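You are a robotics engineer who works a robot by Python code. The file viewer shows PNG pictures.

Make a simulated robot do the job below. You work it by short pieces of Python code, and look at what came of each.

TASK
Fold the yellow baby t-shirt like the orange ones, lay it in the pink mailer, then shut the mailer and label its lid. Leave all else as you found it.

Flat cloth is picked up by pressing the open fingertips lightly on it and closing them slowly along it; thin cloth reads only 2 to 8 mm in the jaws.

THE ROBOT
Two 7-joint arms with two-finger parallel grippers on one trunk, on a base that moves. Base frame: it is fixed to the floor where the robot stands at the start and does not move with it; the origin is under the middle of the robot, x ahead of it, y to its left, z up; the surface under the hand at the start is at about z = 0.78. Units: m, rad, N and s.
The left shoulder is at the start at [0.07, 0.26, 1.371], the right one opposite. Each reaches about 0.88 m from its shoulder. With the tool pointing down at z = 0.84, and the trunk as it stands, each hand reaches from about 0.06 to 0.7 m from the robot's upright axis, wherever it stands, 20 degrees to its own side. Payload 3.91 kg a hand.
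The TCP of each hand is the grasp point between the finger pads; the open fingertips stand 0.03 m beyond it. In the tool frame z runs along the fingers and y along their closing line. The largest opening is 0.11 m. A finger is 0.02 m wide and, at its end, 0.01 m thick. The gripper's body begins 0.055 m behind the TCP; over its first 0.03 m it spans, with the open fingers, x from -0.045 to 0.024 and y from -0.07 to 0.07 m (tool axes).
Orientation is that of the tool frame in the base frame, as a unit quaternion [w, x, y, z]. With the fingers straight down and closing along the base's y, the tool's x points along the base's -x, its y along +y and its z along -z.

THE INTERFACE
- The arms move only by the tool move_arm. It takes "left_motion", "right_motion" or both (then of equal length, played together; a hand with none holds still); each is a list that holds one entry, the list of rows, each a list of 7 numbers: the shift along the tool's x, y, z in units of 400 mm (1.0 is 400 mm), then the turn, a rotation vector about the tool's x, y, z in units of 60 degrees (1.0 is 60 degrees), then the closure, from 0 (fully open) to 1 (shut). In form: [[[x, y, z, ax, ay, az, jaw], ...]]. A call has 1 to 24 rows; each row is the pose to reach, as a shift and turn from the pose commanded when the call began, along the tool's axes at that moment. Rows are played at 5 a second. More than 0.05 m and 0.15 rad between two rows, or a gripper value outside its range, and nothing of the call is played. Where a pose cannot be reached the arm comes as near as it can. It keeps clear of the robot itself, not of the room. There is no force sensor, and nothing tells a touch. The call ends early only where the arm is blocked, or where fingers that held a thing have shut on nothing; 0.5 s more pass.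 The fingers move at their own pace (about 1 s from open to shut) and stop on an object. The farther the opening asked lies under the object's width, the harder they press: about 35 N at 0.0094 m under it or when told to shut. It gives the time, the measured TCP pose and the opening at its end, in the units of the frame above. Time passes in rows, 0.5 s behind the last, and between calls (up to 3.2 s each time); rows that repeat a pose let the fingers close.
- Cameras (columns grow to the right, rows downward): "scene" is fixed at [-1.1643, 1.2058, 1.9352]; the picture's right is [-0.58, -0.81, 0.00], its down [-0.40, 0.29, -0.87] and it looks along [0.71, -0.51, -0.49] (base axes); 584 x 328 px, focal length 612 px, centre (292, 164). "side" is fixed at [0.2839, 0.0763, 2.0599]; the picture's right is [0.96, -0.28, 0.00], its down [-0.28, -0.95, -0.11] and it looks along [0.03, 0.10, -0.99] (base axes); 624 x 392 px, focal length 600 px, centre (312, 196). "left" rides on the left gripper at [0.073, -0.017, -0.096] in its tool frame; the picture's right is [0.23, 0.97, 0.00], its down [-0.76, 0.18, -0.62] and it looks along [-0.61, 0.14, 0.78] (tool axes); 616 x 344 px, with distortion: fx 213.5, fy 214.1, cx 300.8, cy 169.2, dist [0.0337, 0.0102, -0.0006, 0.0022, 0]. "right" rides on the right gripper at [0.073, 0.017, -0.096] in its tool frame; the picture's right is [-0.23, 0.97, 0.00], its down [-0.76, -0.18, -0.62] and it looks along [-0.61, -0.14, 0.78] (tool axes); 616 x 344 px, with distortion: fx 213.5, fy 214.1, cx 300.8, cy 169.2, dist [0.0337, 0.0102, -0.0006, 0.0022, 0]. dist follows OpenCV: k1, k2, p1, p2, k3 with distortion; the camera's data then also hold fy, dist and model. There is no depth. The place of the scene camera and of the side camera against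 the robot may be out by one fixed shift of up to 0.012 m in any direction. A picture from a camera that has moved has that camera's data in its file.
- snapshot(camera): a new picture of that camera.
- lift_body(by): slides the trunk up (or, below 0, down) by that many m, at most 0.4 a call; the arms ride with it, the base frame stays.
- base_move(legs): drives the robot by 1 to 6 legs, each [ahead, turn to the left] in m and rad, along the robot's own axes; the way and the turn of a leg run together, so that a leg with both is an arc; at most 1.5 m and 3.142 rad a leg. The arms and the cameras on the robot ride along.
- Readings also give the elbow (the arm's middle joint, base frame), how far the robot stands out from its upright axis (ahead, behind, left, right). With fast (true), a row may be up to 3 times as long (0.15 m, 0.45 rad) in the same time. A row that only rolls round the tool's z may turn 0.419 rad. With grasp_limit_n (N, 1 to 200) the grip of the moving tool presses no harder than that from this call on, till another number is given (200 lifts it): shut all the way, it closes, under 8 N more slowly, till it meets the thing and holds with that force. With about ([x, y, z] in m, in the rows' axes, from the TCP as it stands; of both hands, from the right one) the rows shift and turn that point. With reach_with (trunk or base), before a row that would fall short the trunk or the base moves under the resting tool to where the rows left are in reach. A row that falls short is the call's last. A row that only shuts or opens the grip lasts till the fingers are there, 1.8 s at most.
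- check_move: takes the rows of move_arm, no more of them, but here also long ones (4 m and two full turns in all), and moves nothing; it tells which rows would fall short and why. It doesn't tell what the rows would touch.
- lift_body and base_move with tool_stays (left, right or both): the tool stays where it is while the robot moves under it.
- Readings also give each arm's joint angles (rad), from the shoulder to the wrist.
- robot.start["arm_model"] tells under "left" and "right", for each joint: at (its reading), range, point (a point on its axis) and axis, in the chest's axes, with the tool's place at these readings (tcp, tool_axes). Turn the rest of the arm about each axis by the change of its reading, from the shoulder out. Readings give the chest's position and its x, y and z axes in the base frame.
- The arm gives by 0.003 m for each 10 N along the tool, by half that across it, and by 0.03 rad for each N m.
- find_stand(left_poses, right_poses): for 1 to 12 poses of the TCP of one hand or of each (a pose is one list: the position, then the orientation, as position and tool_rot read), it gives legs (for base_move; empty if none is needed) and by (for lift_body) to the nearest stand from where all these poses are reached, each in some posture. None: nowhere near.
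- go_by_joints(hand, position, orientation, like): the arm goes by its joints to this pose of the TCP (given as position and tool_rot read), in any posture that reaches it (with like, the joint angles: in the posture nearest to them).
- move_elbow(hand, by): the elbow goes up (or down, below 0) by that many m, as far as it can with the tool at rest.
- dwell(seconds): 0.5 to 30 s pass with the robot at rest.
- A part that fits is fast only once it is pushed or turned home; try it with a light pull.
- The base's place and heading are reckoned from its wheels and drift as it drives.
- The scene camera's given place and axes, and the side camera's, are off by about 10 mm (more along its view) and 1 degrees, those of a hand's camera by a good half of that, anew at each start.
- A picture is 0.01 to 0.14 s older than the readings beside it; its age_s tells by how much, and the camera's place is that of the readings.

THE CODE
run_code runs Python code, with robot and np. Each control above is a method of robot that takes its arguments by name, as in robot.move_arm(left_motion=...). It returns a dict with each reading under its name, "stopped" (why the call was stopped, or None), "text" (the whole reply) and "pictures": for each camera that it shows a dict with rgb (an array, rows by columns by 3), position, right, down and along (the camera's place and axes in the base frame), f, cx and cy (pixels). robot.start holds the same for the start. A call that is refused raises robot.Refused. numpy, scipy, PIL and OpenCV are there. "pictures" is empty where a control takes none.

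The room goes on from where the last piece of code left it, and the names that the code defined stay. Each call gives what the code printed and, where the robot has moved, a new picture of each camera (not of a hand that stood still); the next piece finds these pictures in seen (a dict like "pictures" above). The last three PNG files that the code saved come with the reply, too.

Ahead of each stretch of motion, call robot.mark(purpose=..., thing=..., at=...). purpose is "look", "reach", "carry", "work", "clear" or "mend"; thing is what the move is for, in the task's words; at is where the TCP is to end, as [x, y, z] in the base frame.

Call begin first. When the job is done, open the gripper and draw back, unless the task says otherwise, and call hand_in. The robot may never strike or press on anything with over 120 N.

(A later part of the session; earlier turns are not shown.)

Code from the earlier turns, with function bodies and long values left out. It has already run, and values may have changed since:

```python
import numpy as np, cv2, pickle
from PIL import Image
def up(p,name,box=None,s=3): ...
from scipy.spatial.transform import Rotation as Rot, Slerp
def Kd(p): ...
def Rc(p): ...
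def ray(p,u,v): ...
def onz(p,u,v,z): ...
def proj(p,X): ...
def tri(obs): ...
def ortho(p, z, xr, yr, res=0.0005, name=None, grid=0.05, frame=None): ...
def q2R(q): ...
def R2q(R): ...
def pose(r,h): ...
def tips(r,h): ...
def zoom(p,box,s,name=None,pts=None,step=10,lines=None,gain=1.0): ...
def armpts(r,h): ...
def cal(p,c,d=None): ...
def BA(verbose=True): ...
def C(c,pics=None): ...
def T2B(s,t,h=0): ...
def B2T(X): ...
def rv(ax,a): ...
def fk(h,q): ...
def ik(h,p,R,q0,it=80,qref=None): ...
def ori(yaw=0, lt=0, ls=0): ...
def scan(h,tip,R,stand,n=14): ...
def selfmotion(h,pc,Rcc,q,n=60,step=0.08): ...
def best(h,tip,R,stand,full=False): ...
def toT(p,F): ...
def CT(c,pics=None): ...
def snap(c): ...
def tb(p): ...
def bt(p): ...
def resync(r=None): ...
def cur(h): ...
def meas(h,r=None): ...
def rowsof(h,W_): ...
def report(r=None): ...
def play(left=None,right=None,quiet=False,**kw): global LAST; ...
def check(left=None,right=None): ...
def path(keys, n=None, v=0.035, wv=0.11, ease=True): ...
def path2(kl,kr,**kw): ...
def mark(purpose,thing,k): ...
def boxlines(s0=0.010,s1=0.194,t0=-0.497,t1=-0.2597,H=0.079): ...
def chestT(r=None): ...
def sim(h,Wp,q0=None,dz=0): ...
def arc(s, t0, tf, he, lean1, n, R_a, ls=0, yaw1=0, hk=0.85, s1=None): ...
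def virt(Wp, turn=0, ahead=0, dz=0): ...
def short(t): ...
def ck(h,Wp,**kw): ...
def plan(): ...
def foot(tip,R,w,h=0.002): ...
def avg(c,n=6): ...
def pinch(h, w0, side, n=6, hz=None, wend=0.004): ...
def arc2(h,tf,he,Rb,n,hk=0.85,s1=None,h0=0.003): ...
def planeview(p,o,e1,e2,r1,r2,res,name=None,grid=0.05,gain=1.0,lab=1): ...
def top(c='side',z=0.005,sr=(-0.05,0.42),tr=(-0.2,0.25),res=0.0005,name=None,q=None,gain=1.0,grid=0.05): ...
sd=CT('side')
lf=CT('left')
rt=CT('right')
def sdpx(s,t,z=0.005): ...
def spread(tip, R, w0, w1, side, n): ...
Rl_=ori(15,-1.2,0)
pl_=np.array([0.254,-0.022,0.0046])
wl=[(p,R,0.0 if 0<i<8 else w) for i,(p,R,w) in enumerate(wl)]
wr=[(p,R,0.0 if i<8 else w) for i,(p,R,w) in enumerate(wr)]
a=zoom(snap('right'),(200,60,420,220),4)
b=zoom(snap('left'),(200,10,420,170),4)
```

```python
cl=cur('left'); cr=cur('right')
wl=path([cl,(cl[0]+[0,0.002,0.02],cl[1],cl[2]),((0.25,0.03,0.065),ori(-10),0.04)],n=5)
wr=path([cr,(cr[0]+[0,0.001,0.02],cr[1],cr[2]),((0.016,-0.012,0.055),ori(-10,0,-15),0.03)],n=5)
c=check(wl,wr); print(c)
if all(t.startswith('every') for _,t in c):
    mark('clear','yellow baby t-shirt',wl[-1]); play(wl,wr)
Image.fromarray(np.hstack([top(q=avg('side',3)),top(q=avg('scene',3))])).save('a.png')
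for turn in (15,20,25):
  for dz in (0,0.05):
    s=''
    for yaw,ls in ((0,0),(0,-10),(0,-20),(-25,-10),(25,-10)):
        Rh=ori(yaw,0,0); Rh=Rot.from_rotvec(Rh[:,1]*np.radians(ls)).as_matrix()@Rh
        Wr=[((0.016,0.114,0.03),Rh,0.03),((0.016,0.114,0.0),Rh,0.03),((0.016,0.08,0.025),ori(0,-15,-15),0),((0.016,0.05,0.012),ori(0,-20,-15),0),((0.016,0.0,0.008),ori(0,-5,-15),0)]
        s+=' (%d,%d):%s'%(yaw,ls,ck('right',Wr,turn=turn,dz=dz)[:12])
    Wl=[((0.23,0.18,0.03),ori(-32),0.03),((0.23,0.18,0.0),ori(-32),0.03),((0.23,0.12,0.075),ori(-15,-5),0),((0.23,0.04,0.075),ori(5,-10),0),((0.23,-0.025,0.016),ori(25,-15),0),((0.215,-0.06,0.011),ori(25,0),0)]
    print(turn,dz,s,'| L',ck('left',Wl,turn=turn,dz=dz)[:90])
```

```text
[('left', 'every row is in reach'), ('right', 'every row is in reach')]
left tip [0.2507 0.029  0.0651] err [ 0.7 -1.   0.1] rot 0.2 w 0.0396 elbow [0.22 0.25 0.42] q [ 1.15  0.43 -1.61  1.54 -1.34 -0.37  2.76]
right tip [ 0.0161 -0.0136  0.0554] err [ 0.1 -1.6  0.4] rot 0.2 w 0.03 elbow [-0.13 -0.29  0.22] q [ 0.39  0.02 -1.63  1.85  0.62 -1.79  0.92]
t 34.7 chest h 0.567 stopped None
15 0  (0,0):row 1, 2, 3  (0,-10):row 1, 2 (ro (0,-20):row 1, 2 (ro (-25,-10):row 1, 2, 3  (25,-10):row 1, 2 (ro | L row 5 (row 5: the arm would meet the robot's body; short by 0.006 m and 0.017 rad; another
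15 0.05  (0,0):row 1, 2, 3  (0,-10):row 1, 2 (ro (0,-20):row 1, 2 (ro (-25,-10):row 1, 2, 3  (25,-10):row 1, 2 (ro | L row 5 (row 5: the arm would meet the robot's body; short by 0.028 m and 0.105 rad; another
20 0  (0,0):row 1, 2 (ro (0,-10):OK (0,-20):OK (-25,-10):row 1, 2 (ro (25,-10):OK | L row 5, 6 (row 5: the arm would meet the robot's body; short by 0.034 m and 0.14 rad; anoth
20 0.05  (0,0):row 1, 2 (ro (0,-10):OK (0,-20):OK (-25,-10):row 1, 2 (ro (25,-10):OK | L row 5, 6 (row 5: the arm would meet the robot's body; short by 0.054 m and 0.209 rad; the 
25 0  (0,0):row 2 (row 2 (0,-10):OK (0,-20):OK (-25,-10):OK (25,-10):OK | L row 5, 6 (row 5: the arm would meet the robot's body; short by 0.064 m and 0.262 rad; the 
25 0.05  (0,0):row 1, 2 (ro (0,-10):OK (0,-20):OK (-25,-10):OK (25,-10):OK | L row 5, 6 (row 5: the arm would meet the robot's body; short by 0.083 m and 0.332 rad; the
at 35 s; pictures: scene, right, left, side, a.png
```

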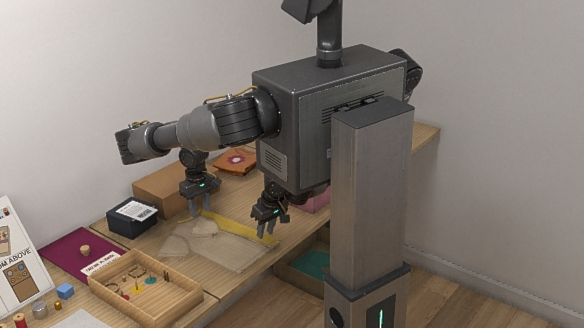

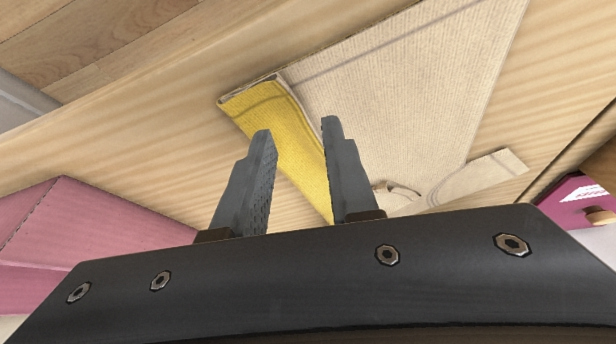

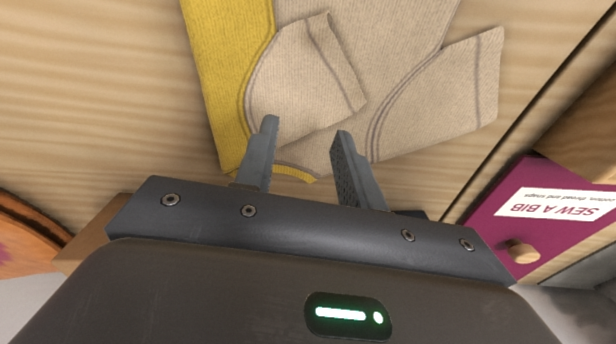

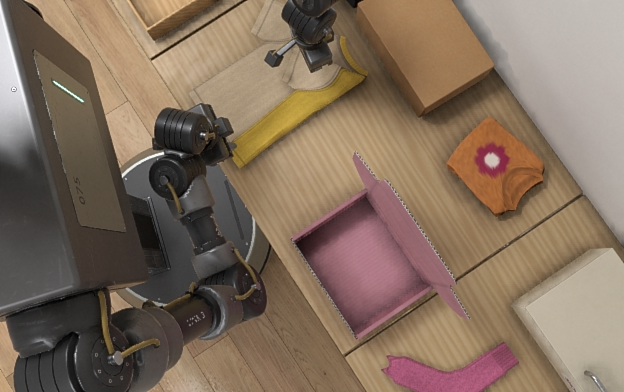

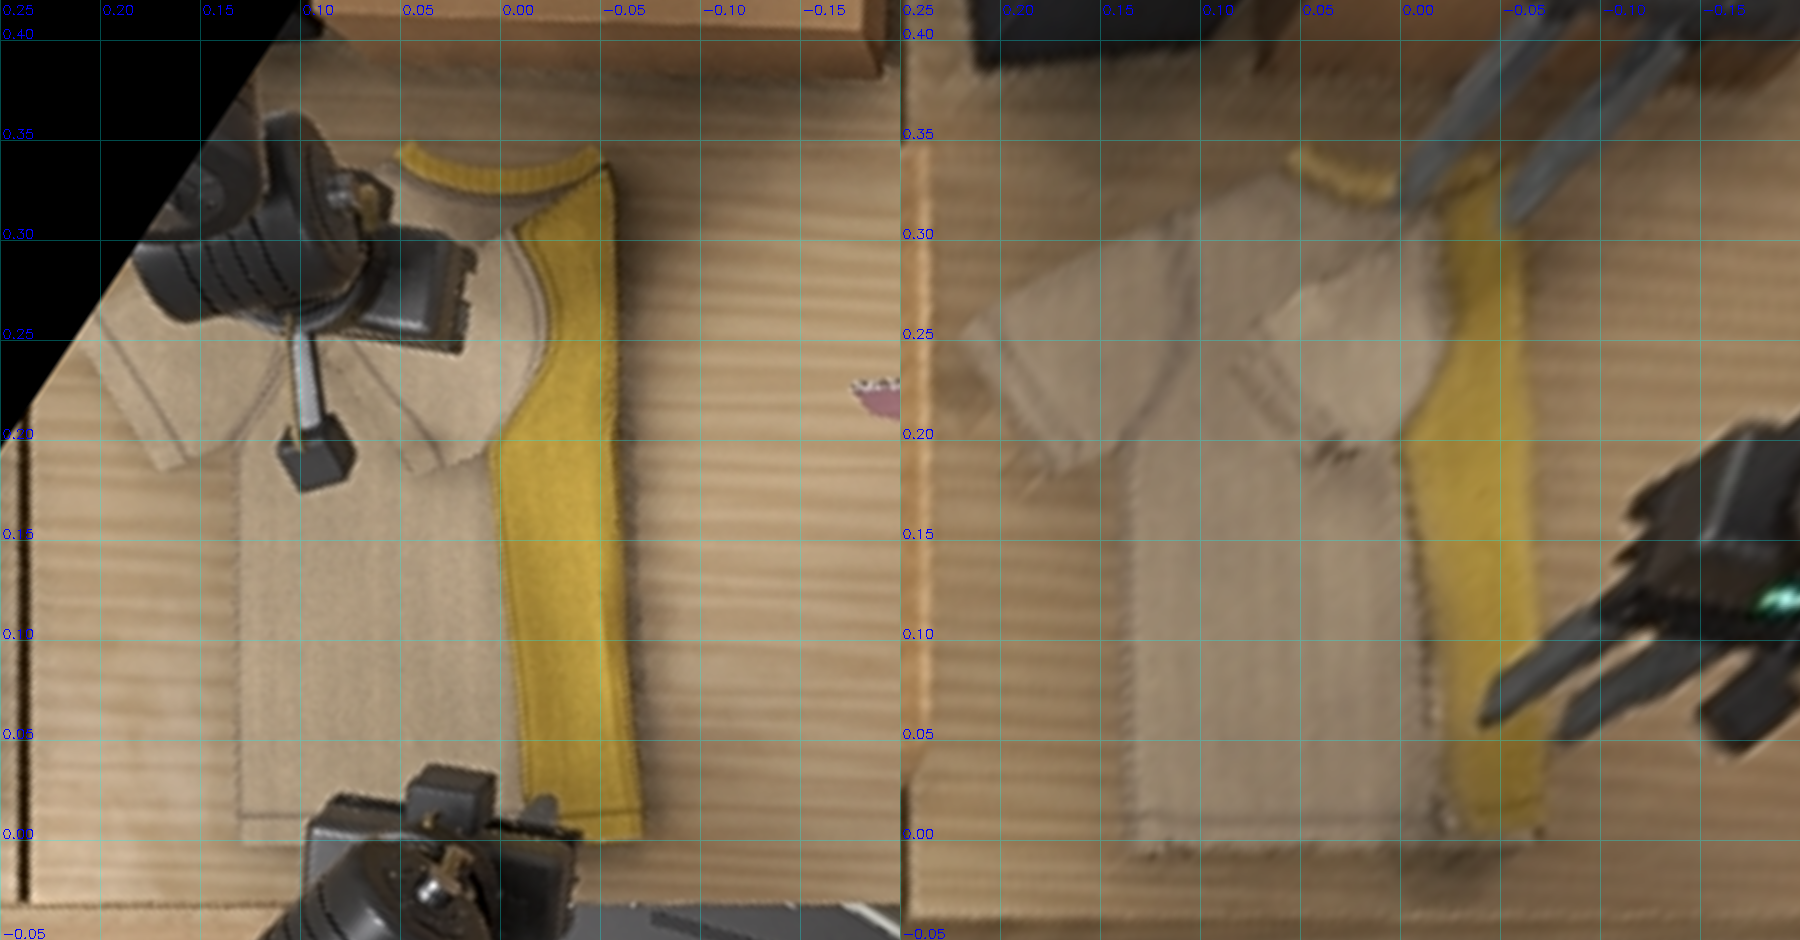

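```python
def lean_own(yaw,ls,lt=0):
    R=ori(yaw); R=Rot.from_rotvec(R[:,1]*np.radians(ls)).as_matrix()@R
    return Rot.from_rotvec([-np.radians(lt),0,0]).as_matrix()@R
for turn in (14,17,20):
  for dz in (0,-0.04):
    s=''
    for yaw,ls in ((0,-10),(0,-18),(20,-12),(35,-20)):
        Rh=lean_own(yaw,ls)
        Wr=[((0.016,0.116,0.03),Rh,0.03),((0.016,0.116,0.0),Rh,0.03),((0.016,0.08,0.025),ori(0,-15,-15),0),((0.016,0.045,0.012),ori(0,-20,-15),0),((0.016,0.0,0.008),ori(0,-5,-15),0)]
        s+=' (%d,%d):%s'%(yaw,ls,ck('right',Wr,turn=turn,dz=dz)[:10])
    s+=' | L'
    for lt,ls in ((-10,0),(0,0),(0,-15),(-10,-20)):
        Wl=[((0.23,0.185,0.03),ori(-32),0.03),((0.23,0.185,0.0),ori(-32),0.03),((0.23,0.12,0.075),ori(-15,0,ls/2),0),((0.23,0.04,0.075),ori(5,lt/2,ls),0),((0.23,-0.018,0.016),ori(20,lt,ls),0),((0.218,-0.045,0.011),ori(20,5,ls),0)]
        s+=' (%d,%d):%s'%(lt,ls,ck('left',Wl,turn=turn,dz=dz)[:10])
    print(turn,dz,s)
```

```text
14 0  (0,-10):row 1, 2 ( (0,-18):row 1, 2 ( (20,-12):row 1, 2 ( (35,-20):OK | L (-10,0):OK (0,0):OK (0,-15):OK (-10,-20):row 4, 5 (
14 -0.04  (0,-10):row 1, 2 ( (0,-18):row 1, 2 ( (20,-12):row 1, 2 ( (35,-20):OK | L (-10,0):row 5, 6 ( (0,0):OK (0,-15):row 4, 5 ( (-10,-20):row 4, 5, 
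17 0  (0,-10):row 1, 2 ( (0,-18):OK (20,-12):OK (35,-20):OK | L (-10,0):OK (0,0):OK (0,-15):OK (-10,-20):row 4, 5 (
17 -0.04  (0,-10):row 1, 2 ( (0,-18):row 2 (row (20,-12):OK (35,-20):OK | L (-10,0):OK (0,0):OK (0,-15):row 4, 5 ( (-10,-20):row 4, 5, 
20 0  (0,-10):OK (0,-18):OK (20,-12):OK (35,-20):OK | L (-10,0):row 5 (row (0,0):OK (0,-15):OK (-10,-20):OK
20 -0.04  (0,-10):OK (0,-18):OK (20,-12):OK (35,-20):OK | L (-10,0):OK (0,0):OK (0,-15):OK (-10,-20):row 4, 5,
at 35 s; pictures: scene, side
```

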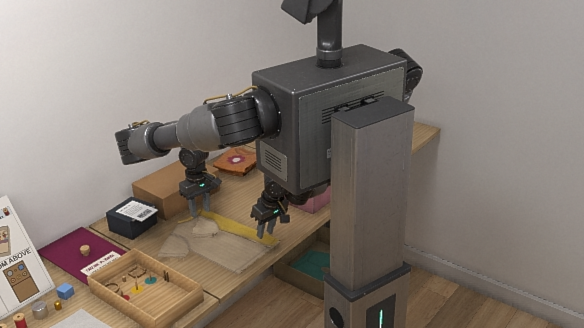

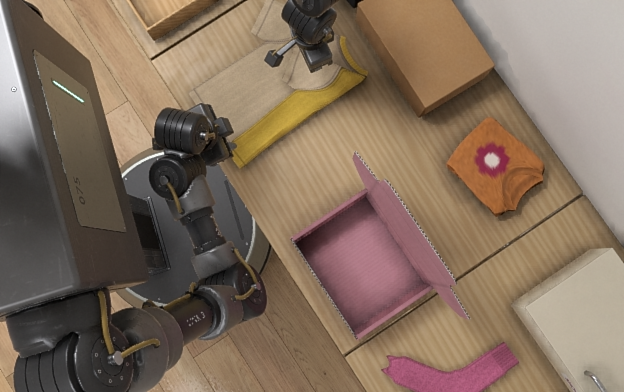

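```python
robot.mark(purpose='reach',thing='yellow baby t-shirt',at=[float(x) for x in tb((0.215,0.2,0.095))])
LAST=robot.base_move(legs=[[0,0.332]]); resync(); report(); print(LAST['robot x, y, heading'],chestT())
ql=avg('left',2); qr=avg('right',2); qs=avg('side',2)
Image.fromarray(np.hstack([top(q=qs,z=0.003,res=0.0007),top(q=ql,z=0.003,res=0.0007),top(q=qr,z=0.003,res=0.0007)])).save('a.png')
```

```text
left tip [0.2114 0.1941 0.0649] err [0. 0. 0.] rot 0.0 w 0.0396 elbow [0.11 0.4  0.42] q [ 1.15  0.43 -1.61  1.54 -1.34 -0.38  2.76]
right tip [0.0033 0.0772 0.0549] err [0. 0. 0.] rot 0.0 w 0.03 elbow [-0.05 -0.24  0.21] q [ 0.39  0.02 -1.63  1.85  0.62 -1.79  0.92]
t 36.4 chest h 0.567 stopped None
[-0.0937, 0.3162, 0.329] (array([-0.26761745, -0.00659695,  0.56667082]), array([[ 9.99434412e-01, -3.40462337e-02,  3.35236402e-04],
       [ 3.40462337e-02,  9.99434412e-01, -6.22588592e-04],
       [-3.00000000e-04,  6.00000000e-04,  1.00000000e+00]]))
at 36 s; pictures: scene, right, left, side, a.png
```

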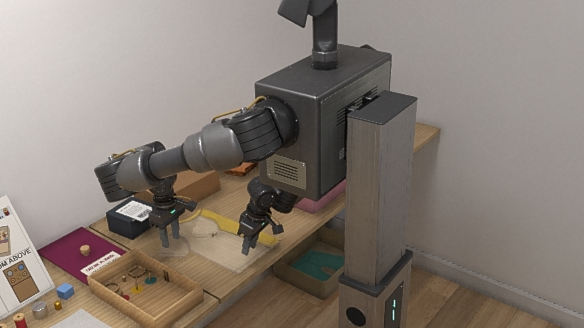

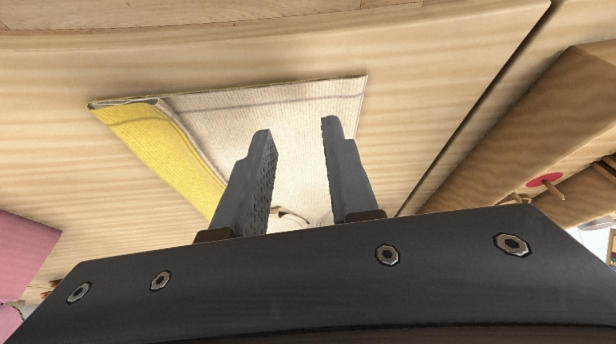

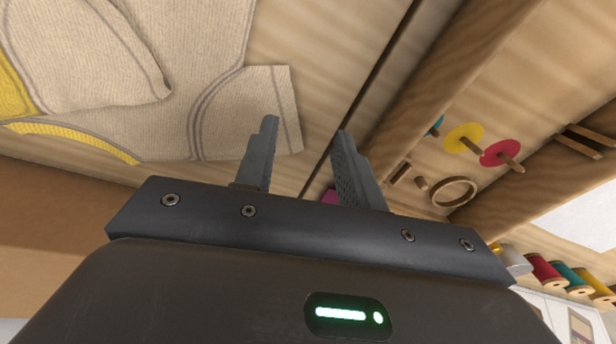

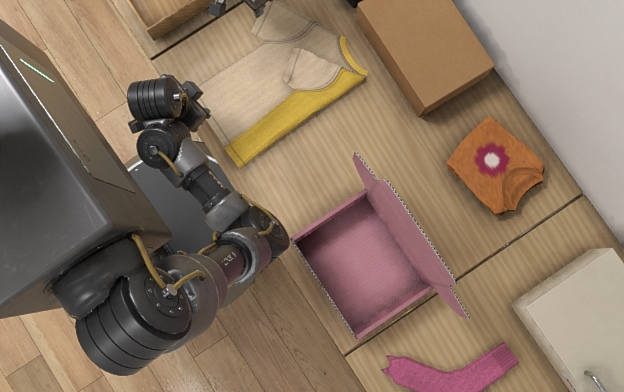

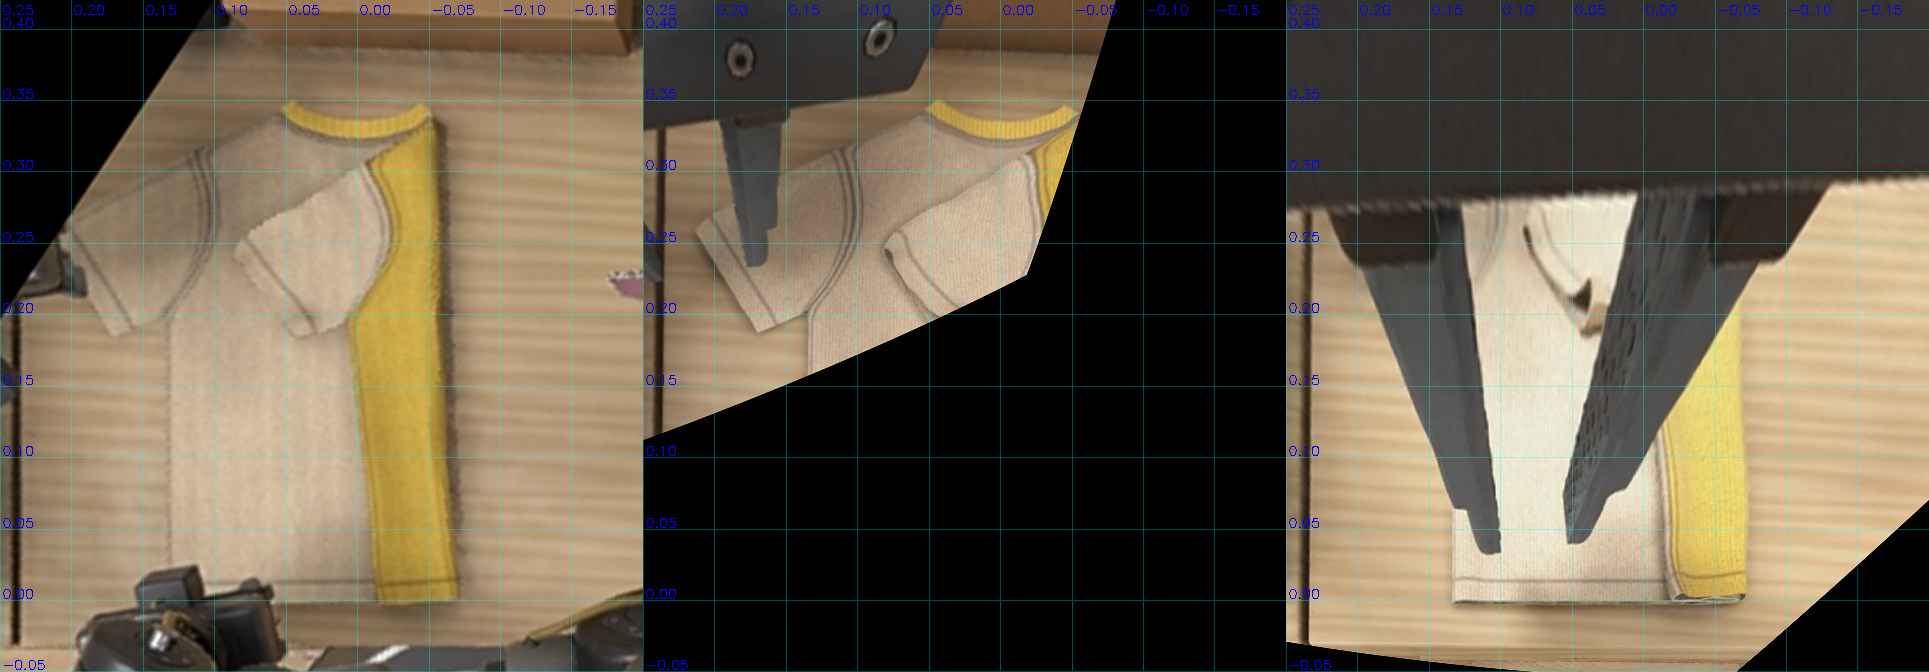

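```python
c_lo=onz(ql,289.7,65.5,0.003); c_hi=onz(ql,303.3,149,0.003); hem=onz(qr,367.3,75.5,0.003); print(c_lo,c_hi,hem)
e=(c_hi-c_lo); e/=np.linalg.norm(e); nrm=np.array([-e[1],e[0],0]); yawL=np.degrees(np.arctan2(e[1],e[0])); print(yawL,nrm)
RLs=ori(yawL); print(RLs[:,1])
wL=0.024; wR=0.023
gl=c_lo+e*0.060-nrm*(0.005+wL/2); gl[2]=0.0011
RRs=lean_own(0,-12); gr=np.array([0.016,hem[1]-0.004-wR/2,0.0011+0.01*np.sin(np.radians(12))])
wl,wr=path2([cur('left'),(gl+[0,0,0.022],RLs,wL),(gl,RLs,wL)],[cur('right'),(gr+[0,0,0.022],RRs,wR),(gr,RRs,wR)],v=0.02)
print(gl,gr,len(wl),check(wl,wr))
zoom(ql,(200,30,380,190),6,'a.png',lines=foot(gl,RLs,wL,0.003));
```

```text
[0.18713986 0.1708393  0.003     ] [0.25848276 0.21284432 0.003     ] [-0.00080341  0.13334541  0.003     ]
30.488573713715134 [-0.50736652  0.86173036  0.        ]
[-0.50736652  0.86173036  0.        ]
[0.24746891 0.18663188 0.0011    ] [0.016      0.11784541 0.00317912] 6 [('left', 'every row is in reach'), ('right', "right hand would fall short: row 4, 5, 6 (row 4: the arm would meet the robot's body; short by 0.012 m and 0.052 rad; the last pose is in reach with the trunk moved by -0.6 m; with reach_with the robot looks for a place from which the rows are in reach)")]
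at 36 s; pictures: scene, side, a.png
```

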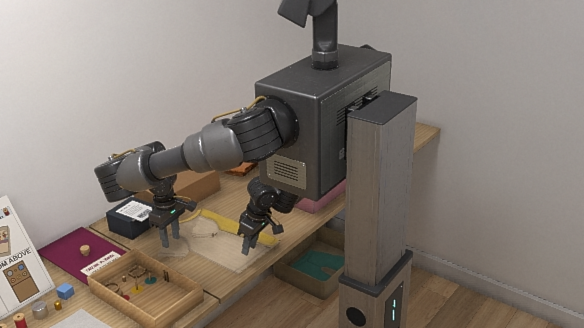

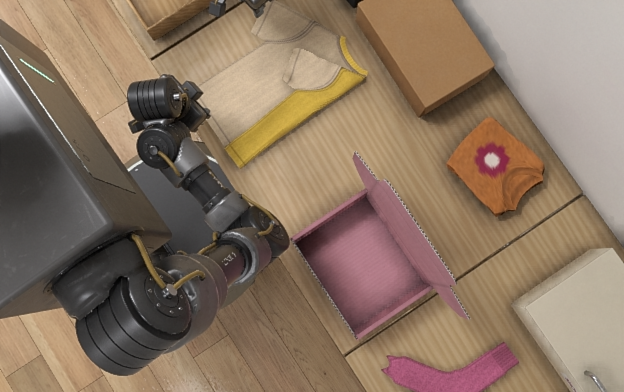

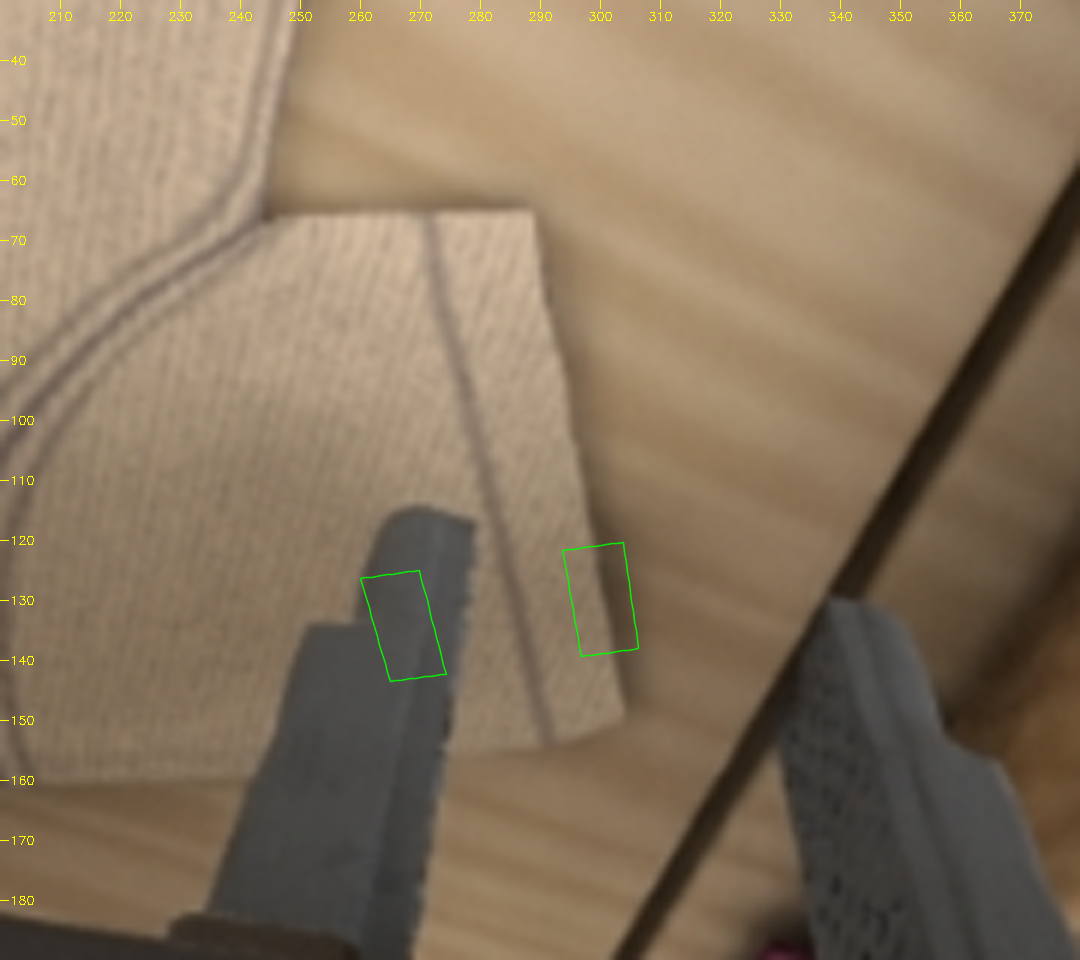

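```python
for yaw,ls in ((10,-12),(0,-17),(10,-17),(20,-12),(20,-17)):
    RRs=lean_own(yaw,ls); gr=np.array([0.017,hem[1]-0.004-wR/2,0.0011+0.01*np.sin(np.radians(-ls))])
    wr=path([cur('right'),(gr+[0,0,0.022],RRs,wR),(gr,RRs,wR)],n=6)
    ex=[((0.018,0.108,0.004),RRs,0),((0.016,0.08,0.025),ori(0,-15,-15),0),((0.016,0.042,0.014),ori(-5,-30,-15),0),((0.016,0.0,0.008),ori(0,-5,-15),0)]
    print(yaw,ls,ck('right',wr+ex))
for lt,ls in ((-20,0),(-10,0),(0,0),(-10,-12)):
    ex=[((0.252,0.178,0.001),RLs,0),((0.252,0.14,0.075),ori(15,0,ls/2),0),((0.252,0.05,0.08),ori(-5,lt/2,ls),0),((0.254,-0.012,0.02),ori(-25,lt,ls),0),((0.24,-0.04,0.012),ori(-25,0,ls),0)]
    print(lt,ls,ck('left',wl+ex))
```

```text
10 -12 OK
0 -17 OK
10 -17 OK
20 -12 OK
20 -17 OK
-20 0 row 10, 11 (row 10: the arm would meet the robot's body; short by 0.043 m and 0.175 rad; another posture of the arm reaches t
-10 0 row 10 (row 10: joint 2 at its end (1 is at the shoulder); short by 0.009 m and 0.035 rad; another posture of the arm reaches
0 0 OK
-10 -12 OK
at 36 s; pictures: scene, side
```

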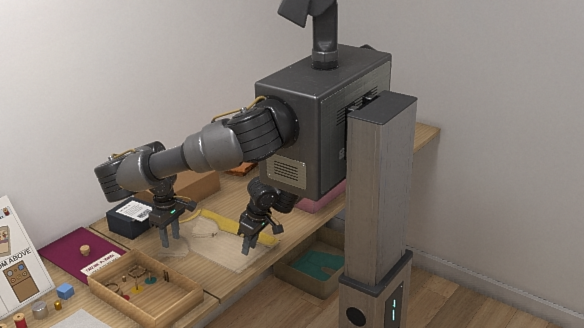

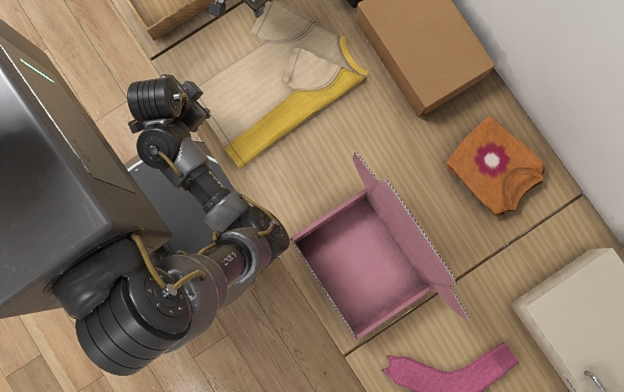

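```python
RRs=lean_own(10,-12); gr=np.array([0.020,0.1188,0.0011+0.01*np.sin(np.radians(12))])
wl,wr=path2([cur('left'),(gl+[0,0,0.022],RLs,wL),(gl,RLs,wL)],[cur('right'),(gr+[0,0,0.022],RRs,wR),(gr,RRs,wR)],v=0.02)
wl=[(p,R,wL) for p,R,w in wl]; wr=[(p,R,wR) for p,R,w in wr]
c=check(wl,wr); print(c)
if all(t.startswith('every') for _,t in c):
    mark('reach','yellow baby t-shirt',wl[-1]); play(wl,wr)
    a=zoom(snap('right'),(230,70,390,190),5); b=zoom(snap('left'),(230,60,390,180),5)
    Image.fromarray(np.hstack([b,a])).save('a.png')
```

```text
[('left', 'every row is in reach'), ('right', 'every row is in reach')]
left tip [0.2476 0.1868 0.003 ] err [0.2 0.1 1.9] rot 0.1 w 0.0236 elbow [0.11 0.36 0.39] q [ 1.07  0.32 -1.61  1.17 -1.19 -0.36  2.86]
right tip [0.0195 0.1191 0.0047] err [-0.5  0.3  1.6] rot 0.3 w 0.0232 elbow [-0.1  -0.19  0.21] q [ 0.25 -0.11 -1.41  1.54  0.43 -1.63  0.84]
t 38.3 chest h 0.567 stopped None
at 38 s; pictures: scene, right, left, side, a.png
```

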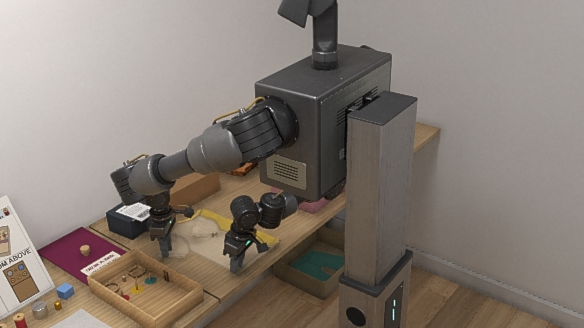

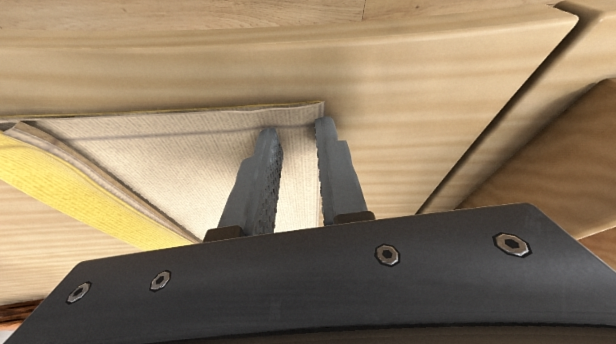

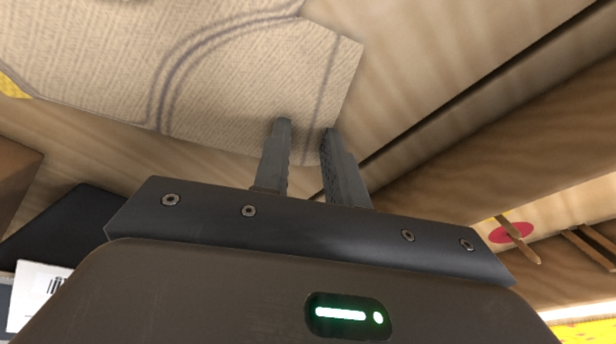

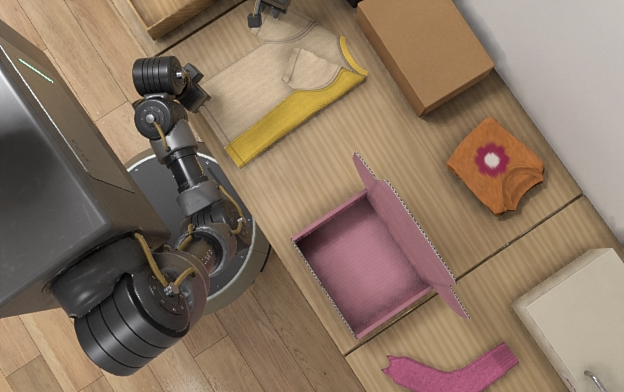

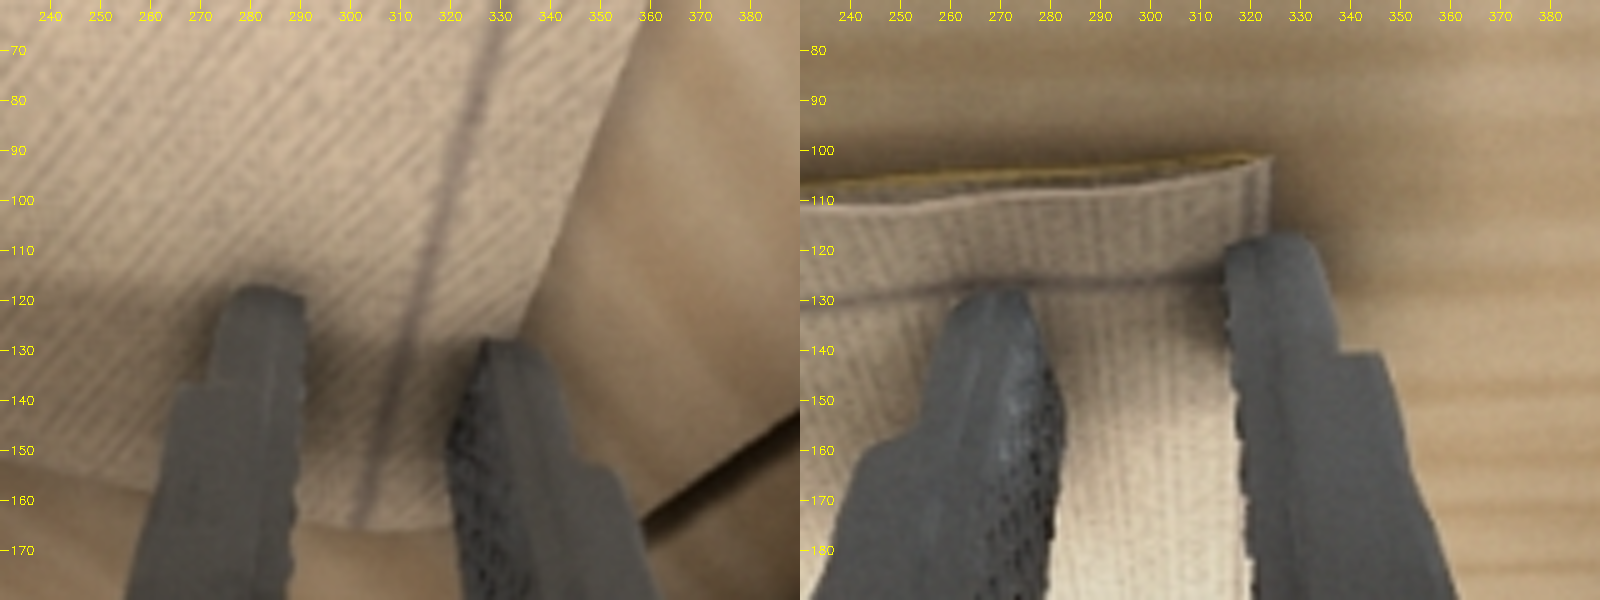

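```python
wl=pinch('left',0.0236,-1,n=5); wr=pinch('right',0.0232,-1,n=5)
mark('work','yellow baby t-shirt',wl[-1]); play(wl,wr)
a=zoom(snap('right'),(230,70,390,190),5); b=zoom(snap('left'),(230,60,390,180),5)
Image.fromarray(np.hstack([b,a])).save('a.png')
```

```text
left tip [0.252  0.1789 0.0029] err [-0.4  0.7  1.8] rot 0.3 w 0.0024 elbow [0.12 0.35 0.39] q [ 1.07  0.3  -1.61  1.15 -1.19 -0.36  2.87]
right tip [0.0212 0.1102 0.0047] err [-0.5  0.9  1.6] rot 0.2 w 0.0024 elbow [-0.09 -0.2   0.21] q [ 0.25 -0.09 -1.41  1.57  0.44 -1.64  0.84]
t 39.8 chest h 0.566 stopped None
at 40 s; pictures: scene, right, left, side, a.png
```

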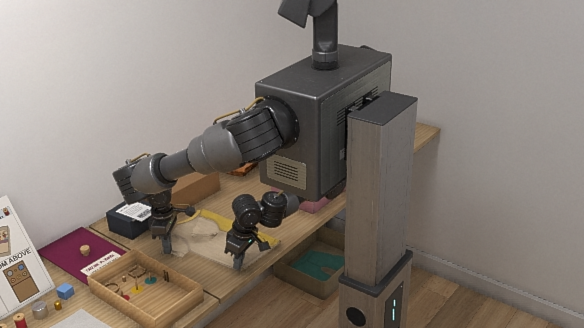

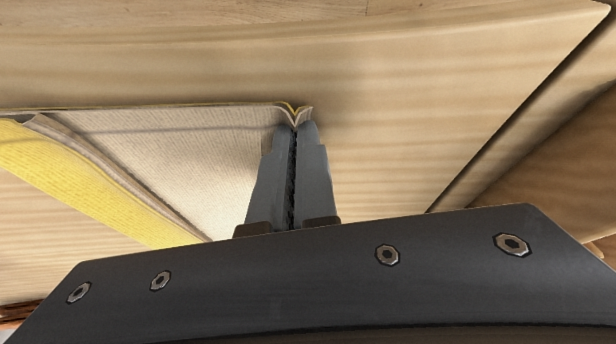

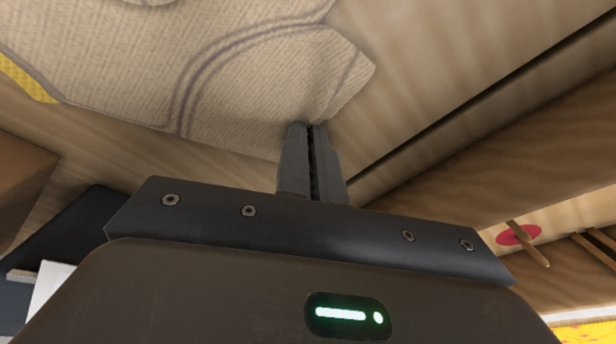

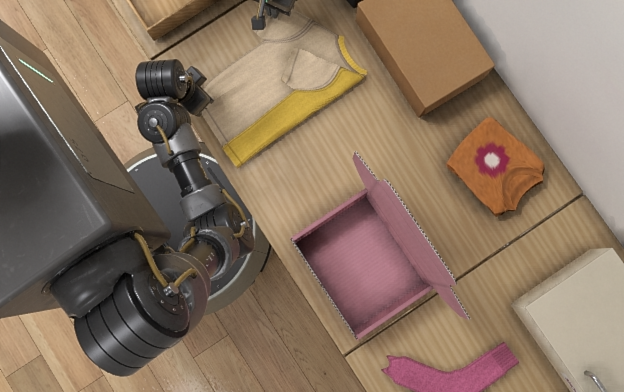

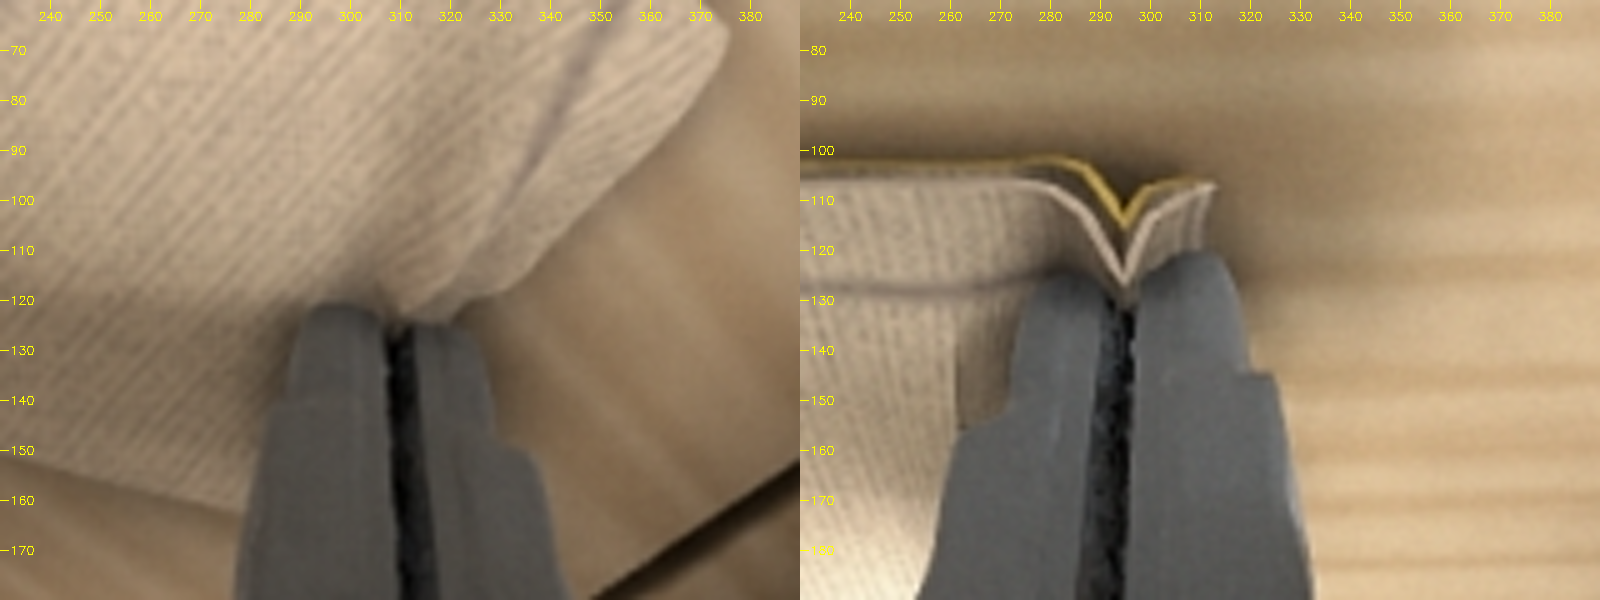

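```python
al=arc2('left',0.092,0.026,ori(-22,-10,-12),14,s1=0.255,hk=0.8); ar=arc2('right',0.078,0.017,ori(-5,-30,-15),14,s1=0.02)
c=check(al,ar); print(al[-1][0],ar[-1][0],c)
if all(t.startswith('every') for _,t in c):
    mark('work','yellow baby t-shirt',al[-1]); play(al,ar)
    Image.fromarray(np.hstack([top(q=avg('side',2),z=0.006,res=0.0007),top(q=avg('scene',3),z=0.006,res=0.0007),top(q=snap('left'),z=0.006,res=0.0007)])).save('a.png')
```

```text
[0.255      0.01074963 0.026     ] [0.02       0.05133013 0.017     ] [('left', 'every row is in reach'), ('right', 'every row is in reach')]
left tip [0.255  0.0118 0.0263] err [-0.   1.   0.3] rot 0.4 w 0.002 elbow [0.13 0.16 0.42] q [ 1.19 -0.22 -1.96  0.98 -1.2  -0.4   2.43]
right tip [0.0202 0.0526 0.0167] err [ 0.2  1.3 -0.3] rot 0.3 w 0.0024 elbow [-0.29 -0.22  0.2 ] q [-0.33 -0.08 -0.47  1.91 -0.43 -1.18  0.87]
t 44.2 chest h 0.566 stopped None
at 44 s; pictures: scene, right, left, side, a.png
```

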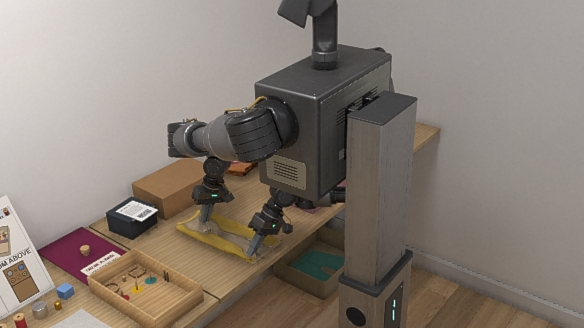

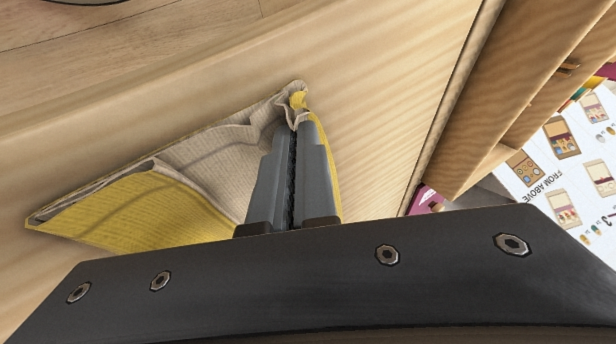

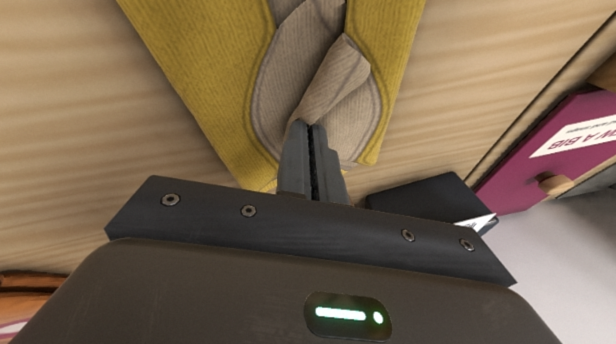

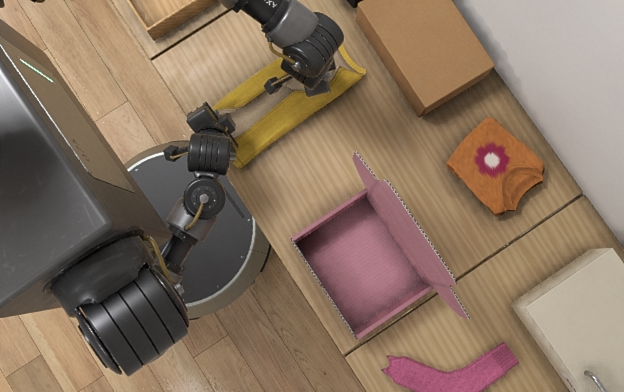

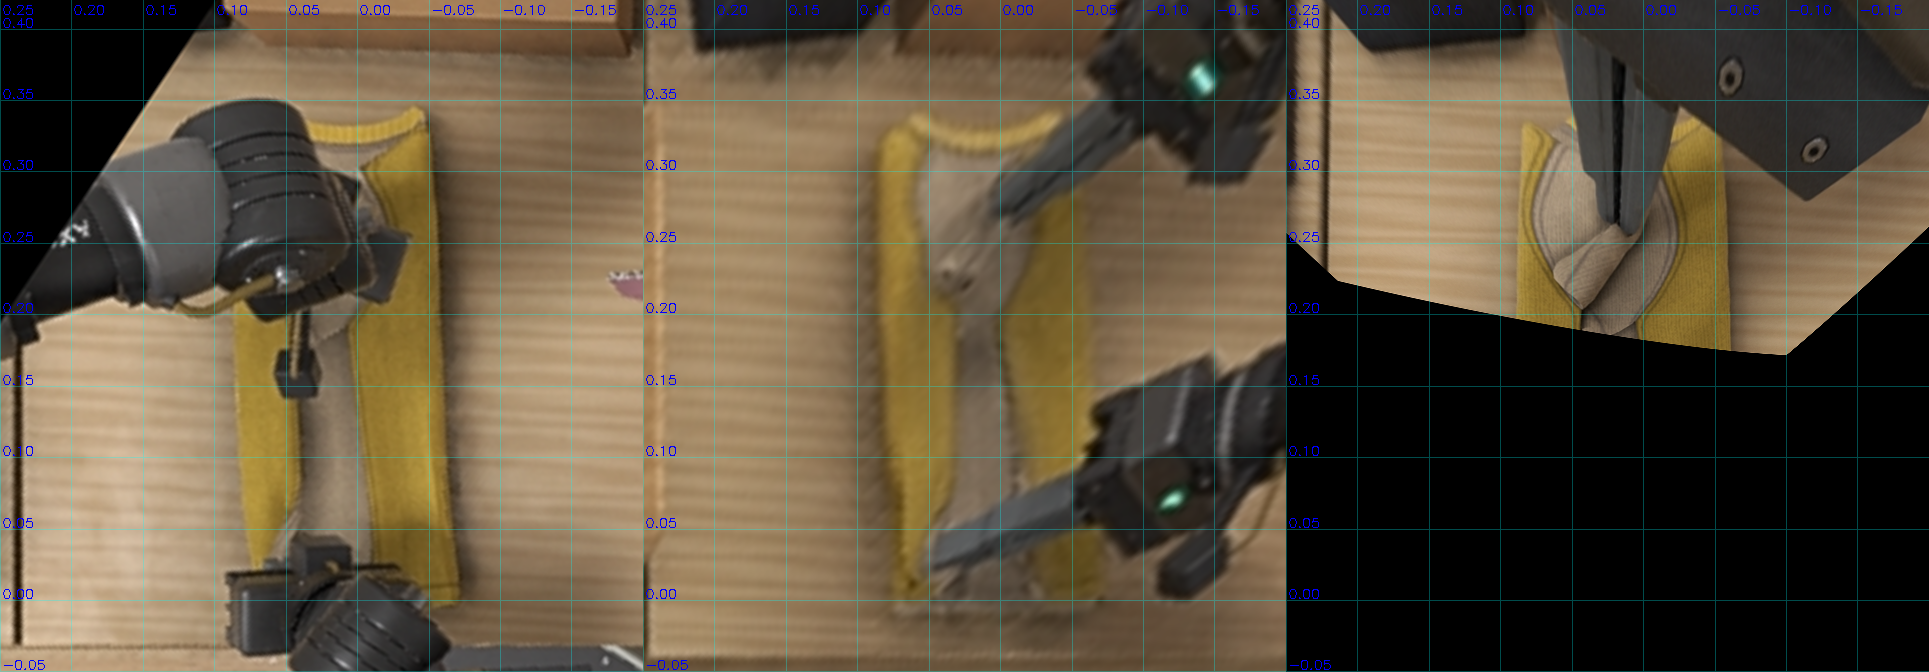

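```python
zoom(snap('right'),(130,60,360,240),6,'a.png'); zoom(snap('left'),(240,0,420,190),5,'b.png');
```

```text
at 44 s; pictures: a.png, b.png
```

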